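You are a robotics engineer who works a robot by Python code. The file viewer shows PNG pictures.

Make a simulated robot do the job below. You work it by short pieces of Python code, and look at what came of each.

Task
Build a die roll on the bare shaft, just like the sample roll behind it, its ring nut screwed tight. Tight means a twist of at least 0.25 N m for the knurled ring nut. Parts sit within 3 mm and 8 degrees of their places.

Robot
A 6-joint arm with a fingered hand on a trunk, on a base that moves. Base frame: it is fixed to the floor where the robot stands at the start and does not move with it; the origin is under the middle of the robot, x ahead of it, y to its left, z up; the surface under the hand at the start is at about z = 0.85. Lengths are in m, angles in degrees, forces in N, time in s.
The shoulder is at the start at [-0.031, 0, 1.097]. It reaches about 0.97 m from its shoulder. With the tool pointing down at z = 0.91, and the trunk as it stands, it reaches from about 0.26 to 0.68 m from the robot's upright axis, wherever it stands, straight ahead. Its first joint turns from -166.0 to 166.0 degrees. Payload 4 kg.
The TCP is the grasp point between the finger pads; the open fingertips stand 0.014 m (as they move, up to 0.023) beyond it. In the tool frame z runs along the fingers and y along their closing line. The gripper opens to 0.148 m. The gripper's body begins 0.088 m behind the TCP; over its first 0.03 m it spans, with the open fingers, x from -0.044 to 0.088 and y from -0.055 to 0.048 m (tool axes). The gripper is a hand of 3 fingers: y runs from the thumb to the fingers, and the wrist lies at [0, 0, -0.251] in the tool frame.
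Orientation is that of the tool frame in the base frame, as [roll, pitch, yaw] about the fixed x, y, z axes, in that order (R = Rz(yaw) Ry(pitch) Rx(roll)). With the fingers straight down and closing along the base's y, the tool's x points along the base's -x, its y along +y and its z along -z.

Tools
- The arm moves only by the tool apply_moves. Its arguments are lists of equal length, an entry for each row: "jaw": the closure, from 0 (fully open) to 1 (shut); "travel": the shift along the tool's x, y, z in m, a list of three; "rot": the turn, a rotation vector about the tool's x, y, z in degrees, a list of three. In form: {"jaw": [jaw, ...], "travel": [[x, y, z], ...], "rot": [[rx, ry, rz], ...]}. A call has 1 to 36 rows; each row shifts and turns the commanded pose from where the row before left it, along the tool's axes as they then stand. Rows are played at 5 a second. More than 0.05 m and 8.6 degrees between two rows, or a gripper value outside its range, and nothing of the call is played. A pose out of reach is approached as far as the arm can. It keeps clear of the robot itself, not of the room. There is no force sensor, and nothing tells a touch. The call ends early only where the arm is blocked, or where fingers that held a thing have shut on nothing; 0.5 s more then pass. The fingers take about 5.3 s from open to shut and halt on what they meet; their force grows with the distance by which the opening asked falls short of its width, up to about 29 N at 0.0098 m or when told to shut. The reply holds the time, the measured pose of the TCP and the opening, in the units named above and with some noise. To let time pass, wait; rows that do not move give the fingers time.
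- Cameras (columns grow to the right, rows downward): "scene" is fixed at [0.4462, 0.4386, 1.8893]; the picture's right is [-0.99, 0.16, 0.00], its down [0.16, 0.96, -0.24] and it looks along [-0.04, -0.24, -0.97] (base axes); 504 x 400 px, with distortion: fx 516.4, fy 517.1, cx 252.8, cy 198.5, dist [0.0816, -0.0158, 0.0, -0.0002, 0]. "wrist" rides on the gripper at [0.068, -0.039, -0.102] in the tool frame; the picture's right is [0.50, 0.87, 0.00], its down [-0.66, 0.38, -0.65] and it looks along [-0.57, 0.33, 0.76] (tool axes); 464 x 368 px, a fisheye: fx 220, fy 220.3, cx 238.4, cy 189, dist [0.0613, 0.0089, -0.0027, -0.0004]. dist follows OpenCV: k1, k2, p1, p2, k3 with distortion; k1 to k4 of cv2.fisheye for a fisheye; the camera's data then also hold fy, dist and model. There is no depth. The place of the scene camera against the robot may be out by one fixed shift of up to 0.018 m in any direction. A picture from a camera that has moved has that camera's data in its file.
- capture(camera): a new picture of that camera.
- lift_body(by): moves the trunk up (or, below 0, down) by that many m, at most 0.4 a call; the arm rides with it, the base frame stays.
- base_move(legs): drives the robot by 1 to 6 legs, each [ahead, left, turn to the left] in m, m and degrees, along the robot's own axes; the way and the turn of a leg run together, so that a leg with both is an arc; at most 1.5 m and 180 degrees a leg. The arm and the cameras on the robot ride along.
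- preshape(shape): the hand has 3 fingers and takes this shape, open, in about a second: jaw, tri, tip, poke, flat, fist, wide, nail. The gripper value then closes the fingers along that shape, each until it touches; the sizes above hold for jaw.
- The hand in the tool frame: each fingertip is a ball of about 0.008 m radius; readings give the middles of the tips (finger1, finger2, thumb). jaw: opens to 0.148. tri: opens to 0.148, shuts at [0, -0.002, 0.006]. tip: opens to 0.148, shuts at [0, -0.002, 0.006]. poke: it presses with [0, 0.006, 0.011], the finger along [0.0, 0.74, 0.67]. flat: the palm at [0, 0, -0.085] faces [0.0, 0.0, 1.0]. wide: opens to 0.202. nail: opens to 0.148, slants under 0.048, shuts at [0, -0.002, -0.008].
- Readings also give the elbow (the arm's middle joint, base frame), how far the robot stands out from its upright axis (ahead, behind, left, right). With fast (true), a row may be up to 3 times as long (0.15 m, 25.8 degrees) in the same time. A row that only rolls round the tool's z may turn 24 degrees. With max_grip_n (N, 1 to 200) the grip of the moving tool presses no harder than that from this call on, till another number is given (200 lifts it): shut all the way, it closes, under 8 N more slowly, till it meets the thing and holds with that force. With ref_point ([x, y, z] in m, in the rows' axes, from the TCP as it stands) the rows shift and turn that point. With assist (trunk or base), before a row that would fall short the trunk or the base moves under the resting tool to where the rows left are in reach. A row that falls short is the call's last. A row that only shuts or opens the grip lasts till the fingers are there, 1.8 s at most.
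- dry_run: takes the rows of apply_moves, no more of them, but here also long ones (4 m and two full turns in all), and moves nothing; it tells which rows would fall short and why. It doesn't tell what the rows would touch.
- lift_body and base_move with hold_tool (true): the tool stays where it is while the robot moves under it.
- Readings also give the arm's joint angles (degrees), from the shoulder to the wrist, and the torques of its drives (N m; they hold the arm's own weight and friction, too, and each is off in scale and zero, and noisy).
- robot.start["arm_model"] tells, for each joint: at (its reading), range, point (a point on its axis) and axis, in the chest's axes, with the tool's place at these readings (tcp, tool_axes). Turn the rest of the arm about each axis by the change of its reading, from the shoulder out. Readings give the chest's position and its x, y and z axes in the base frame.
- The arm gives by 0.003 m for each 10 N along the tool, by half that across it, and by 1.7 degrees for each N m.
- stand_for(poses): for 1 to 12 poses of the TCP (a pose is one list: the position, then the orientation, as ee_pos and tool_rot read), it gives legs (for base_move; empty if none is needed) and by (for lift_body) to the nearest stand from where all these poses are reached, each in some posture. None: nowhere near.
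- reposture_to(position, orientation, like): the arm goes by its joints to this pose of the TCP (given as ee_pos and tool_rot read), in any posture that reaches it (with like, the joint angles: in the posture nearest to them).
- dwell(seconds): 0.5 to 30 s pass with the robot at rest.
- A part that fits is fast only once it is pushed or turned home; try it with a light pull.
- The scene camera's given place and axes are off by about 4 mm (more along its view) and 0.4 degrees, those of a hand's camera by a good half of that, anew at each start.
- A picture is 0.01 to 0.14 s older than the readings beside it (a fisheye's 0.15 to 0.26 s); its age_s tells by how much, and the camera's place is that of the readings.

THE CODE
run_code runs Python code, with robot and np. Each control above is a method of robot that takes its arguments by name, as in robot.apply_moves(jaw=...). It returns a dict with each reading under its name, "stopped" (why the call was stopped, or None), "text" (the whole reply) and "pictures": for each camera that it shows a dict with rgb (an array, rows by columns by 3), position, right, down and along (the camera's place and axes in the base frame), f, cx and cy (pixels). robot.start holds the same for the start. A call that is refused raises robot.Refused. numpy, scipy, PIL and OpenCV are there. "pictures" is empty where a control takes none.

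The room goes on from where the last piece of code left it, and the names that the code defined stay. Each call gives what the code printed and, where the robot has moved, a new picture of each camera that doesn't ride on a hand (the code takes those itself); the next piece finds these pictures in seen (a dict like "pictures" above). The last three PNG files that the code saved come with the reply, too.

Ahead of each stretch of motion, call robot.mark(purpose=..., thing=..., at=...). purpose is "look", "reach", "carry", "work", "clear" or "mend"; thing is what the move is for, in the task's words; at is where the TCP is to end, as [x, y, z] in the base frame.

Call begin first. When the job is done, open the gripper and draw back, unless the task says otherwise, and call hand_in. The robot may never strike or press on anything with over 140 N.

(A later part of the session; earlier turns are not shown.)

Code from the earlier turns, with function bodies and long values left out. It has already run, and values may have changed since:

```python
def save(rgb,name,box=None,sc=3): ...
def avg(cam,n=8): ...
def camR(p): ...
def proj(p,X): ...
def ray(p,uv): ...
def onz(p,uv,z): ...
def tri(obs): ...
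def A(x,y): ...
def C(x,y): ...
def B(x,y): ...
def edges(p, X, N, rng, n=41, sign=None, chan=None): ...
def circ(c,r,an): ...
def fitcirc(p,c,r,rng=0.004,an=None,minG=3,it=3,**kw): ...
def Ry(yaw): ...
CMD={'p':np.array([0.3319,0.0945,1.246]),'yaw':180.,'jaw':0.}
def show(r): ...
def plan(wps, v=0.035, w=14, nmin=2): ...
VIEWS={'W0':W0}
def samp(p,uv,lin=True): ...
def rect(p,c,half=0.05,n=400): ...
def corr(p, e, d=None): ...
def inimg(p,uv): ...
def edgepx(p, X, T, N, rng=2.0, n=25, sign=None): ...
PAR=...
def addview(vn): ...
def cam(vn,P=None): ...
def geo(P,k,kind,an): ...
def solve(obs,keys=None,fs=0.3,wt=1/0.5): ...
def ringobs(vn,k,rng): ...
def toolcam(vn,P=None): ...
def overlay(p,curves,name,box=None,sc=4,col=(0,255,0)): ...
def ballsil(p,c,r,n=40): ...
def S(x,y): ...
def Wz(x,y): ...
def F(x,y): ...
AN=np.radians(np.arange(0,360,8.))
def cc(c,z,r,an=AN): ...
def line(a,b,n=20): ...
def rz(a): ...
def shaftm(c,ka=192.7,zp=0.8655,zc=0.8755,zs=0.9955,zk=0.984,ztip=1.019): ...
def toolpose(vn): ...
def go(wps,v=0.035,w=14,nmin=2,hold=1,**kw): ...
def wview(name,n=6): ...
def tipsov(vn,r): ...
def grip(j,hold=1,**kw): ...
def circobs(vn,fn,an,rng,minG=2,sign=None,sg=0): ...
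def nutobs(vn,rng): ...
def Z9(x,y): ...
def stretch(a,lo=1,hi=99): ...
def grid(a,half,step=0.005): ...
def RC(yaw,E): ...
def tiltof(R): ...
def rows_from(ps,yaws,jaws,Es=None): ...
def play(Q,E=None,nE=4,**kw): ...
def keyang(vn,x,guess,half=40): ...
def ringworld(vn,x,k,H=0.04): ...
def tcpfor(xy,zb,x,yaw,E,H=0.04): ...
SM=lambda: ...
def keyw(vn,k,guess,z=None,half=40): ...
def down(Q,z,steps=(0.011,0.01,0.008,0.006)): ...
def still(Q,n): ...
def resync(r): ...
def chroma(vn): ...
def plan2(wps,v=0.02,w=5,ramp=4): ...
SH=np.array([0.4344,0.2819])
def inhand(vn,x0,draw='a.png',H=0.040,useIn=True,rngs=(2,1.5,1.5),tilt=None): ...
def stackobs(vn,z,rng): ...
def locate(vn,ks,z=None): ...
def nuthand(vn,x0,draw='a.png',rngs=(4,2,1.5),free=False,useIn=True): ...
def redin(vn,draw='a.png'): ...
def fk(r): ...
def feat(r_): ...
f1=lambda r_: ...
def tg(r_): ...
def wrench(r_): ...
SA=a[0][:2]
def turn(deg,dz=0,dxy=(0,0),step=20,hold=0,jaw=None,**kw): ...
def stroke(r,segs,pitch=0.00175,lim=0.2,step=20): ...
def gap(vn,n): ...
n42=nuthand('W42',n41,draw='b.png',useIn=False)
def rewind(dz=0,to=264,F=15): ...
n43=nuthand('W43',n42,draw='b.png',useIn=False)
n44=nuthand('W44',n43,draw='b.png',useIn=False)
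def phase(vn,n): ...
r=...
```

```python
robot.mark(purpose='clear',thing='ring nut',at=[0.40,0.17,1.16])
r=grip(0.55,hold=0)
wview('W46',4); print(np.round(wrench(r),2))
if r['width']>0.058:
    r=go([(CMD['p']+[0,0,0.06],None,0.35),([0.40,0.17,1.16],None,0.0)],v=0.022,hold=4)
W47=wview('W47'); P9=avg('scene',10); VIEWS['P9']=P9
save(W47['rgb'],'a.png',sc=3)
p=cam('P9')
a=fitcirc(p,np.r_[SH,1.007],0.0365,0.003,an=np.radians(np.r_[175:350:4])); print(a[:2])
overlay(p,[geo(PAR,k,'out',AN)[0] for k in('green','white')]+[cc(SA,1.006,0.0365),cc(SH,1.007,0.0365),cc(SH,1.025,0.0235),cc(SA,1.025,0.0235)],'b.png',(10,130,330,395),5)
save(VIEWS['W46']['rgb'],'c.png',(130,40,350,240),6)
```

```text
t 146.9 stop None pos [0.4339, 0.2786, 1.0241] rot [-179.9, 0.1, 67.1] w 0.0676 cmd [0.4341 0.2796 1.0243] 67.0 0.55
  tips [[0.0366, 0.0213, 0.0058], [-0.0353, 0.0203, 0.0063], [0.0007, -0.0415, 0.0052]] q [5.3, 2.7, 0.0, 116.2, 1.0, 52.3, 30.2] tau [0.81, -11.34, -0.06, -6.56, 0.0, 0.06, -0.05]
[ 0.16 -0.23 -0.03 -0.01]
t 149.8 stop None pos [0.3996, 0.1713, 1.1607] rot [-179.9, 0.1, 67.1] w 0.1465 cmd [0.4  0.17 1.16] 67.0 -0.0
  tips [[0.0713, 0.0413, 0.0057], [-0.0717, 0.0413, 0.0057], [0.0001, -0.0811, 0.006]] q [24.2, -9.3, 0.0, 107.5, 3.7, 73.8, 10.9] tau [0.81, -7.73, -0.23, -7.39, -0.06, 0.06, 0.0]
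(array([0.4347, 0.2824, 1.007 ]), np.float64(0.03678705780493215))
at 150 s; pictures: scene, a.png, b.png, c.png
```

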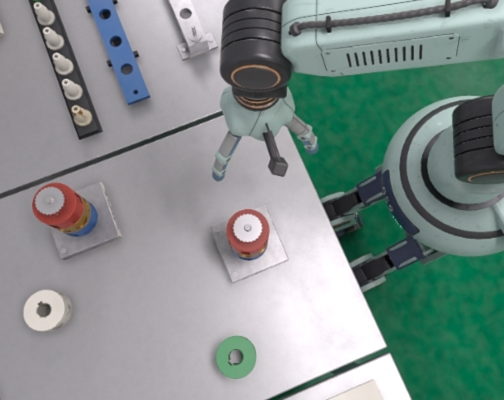

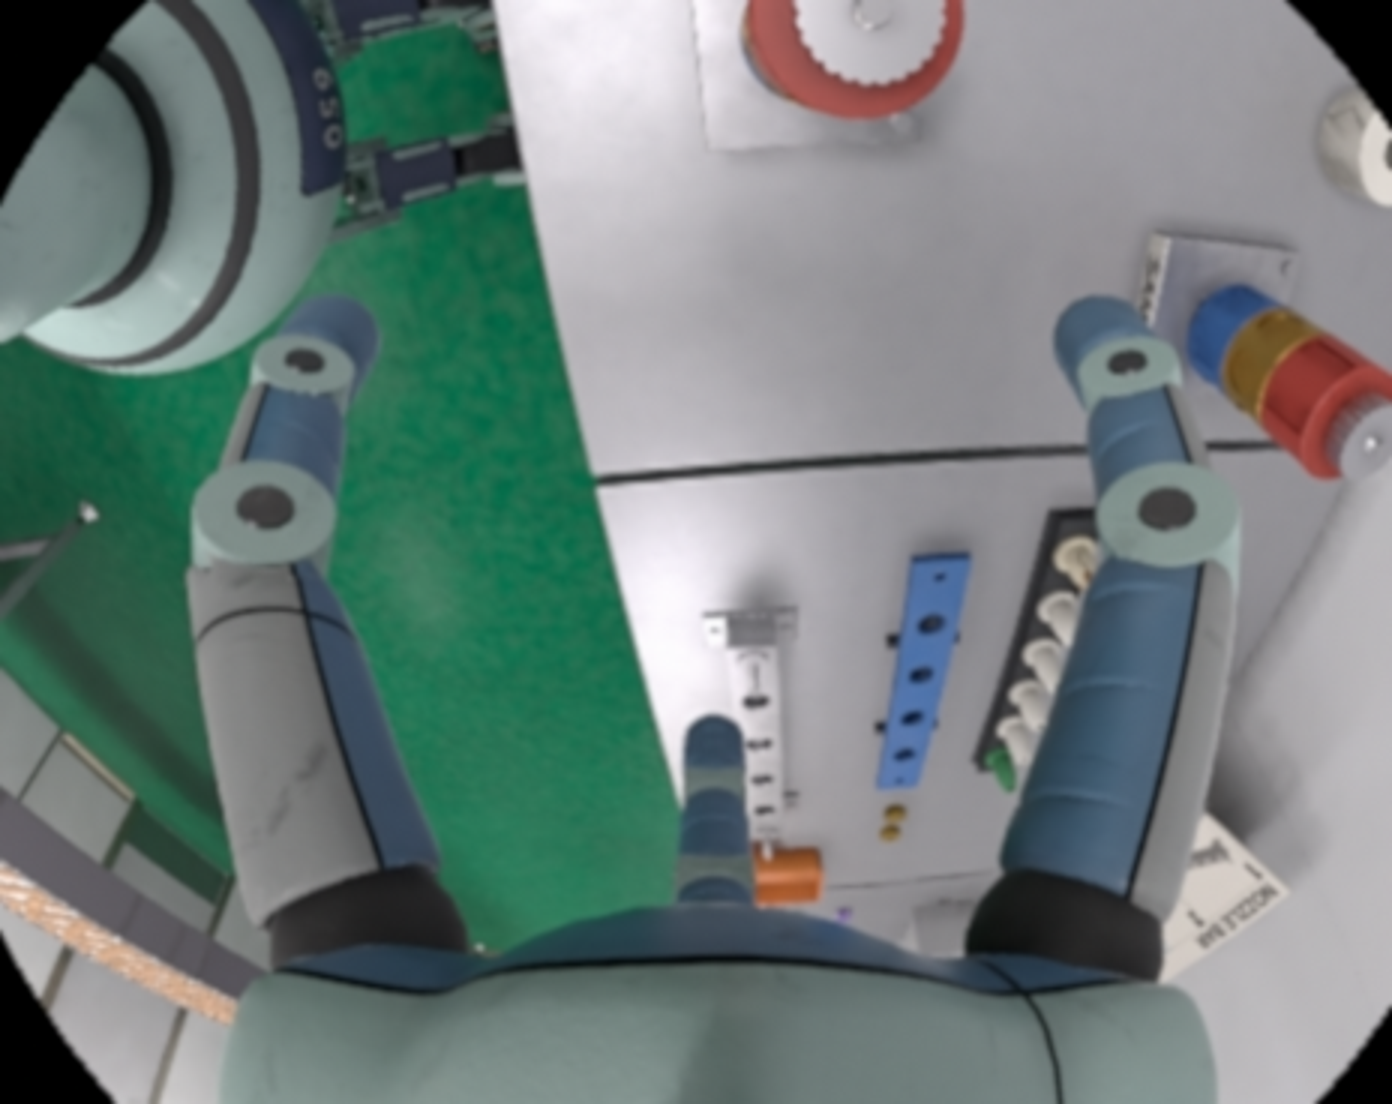

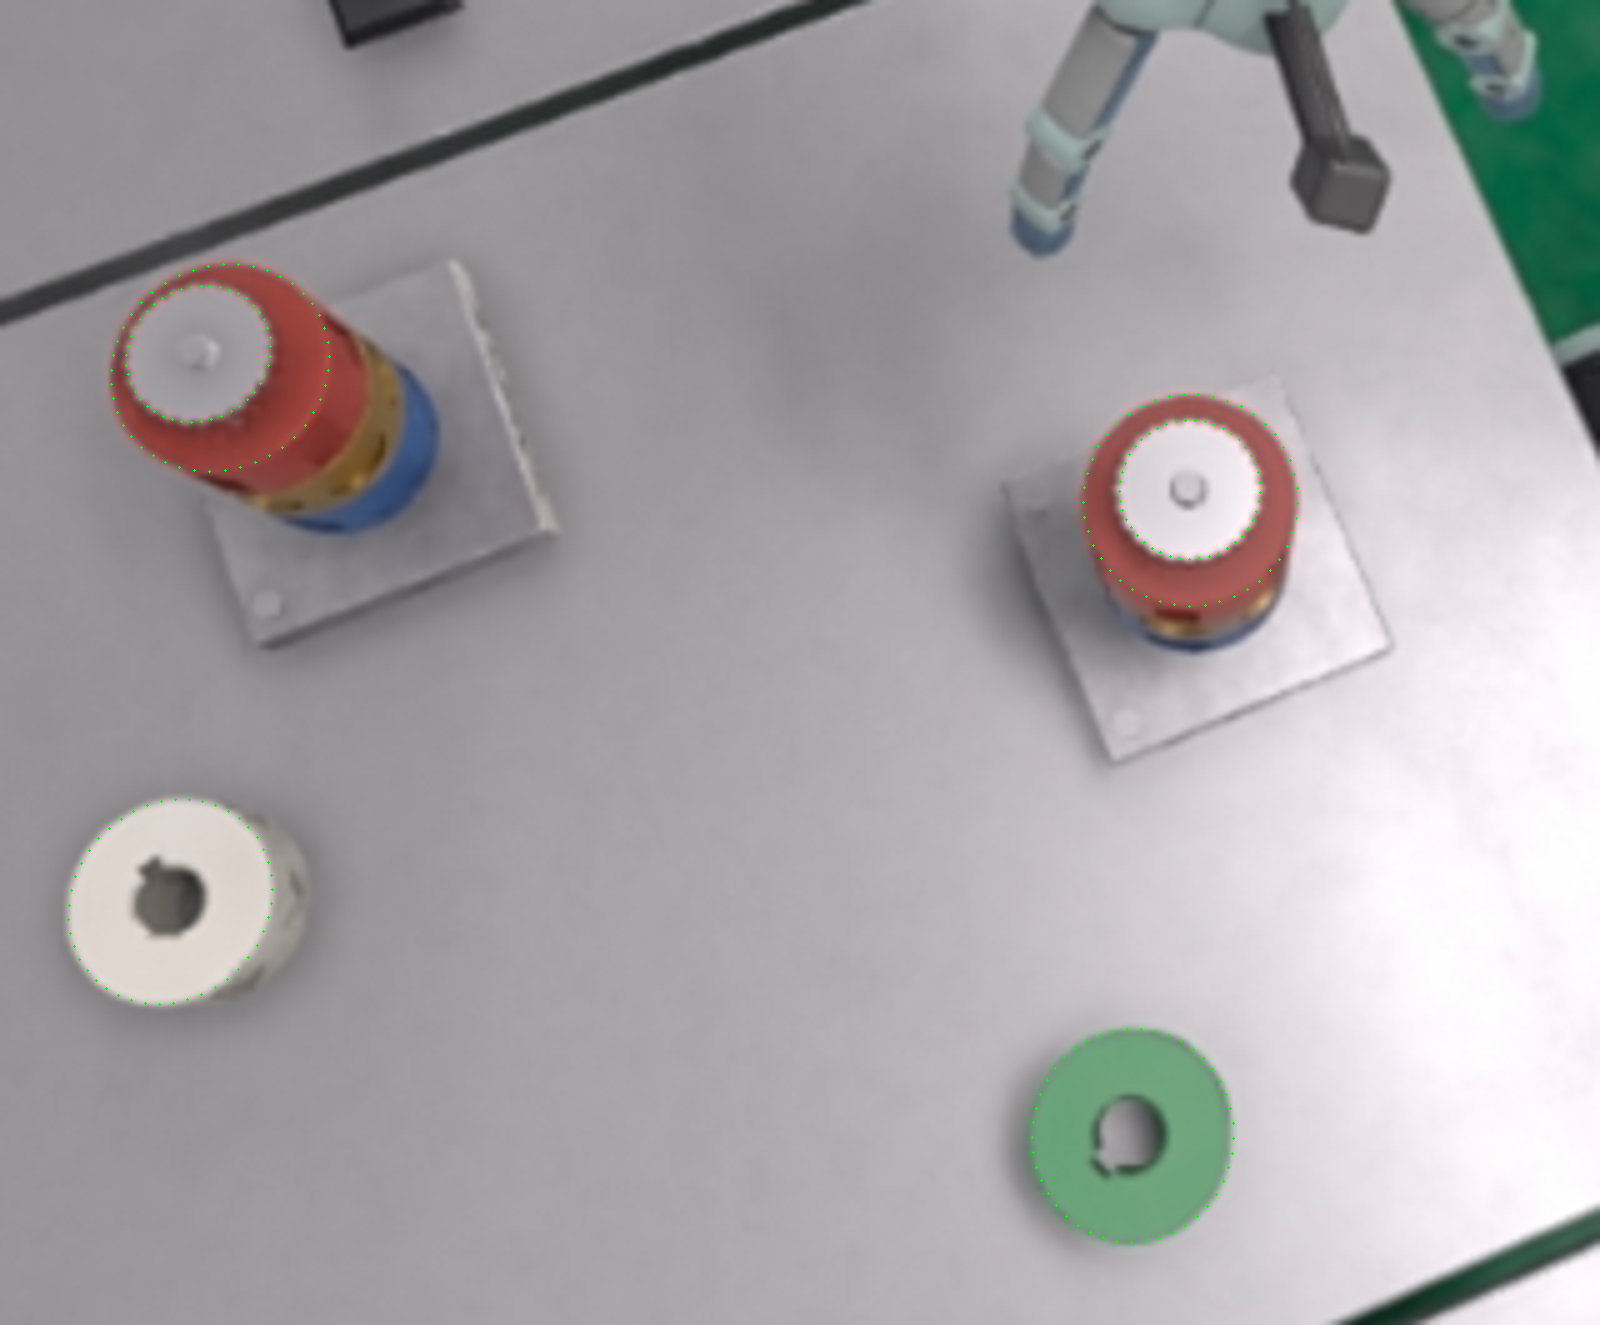

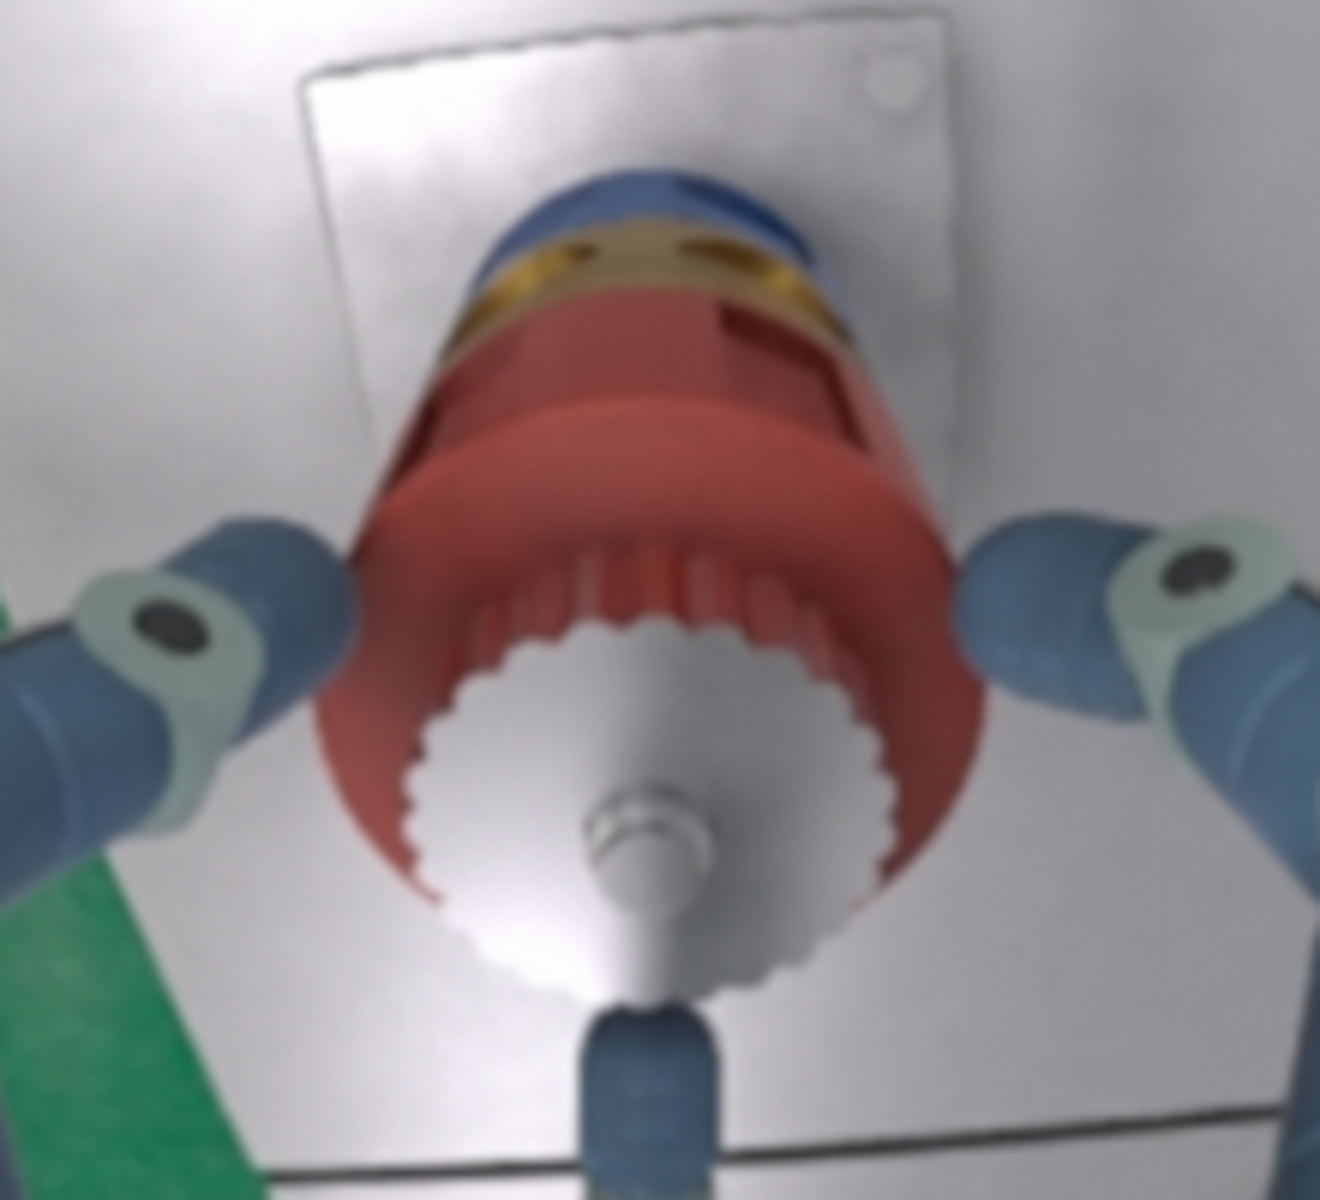

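Request:
hand_in()

```text
Handed in.
```

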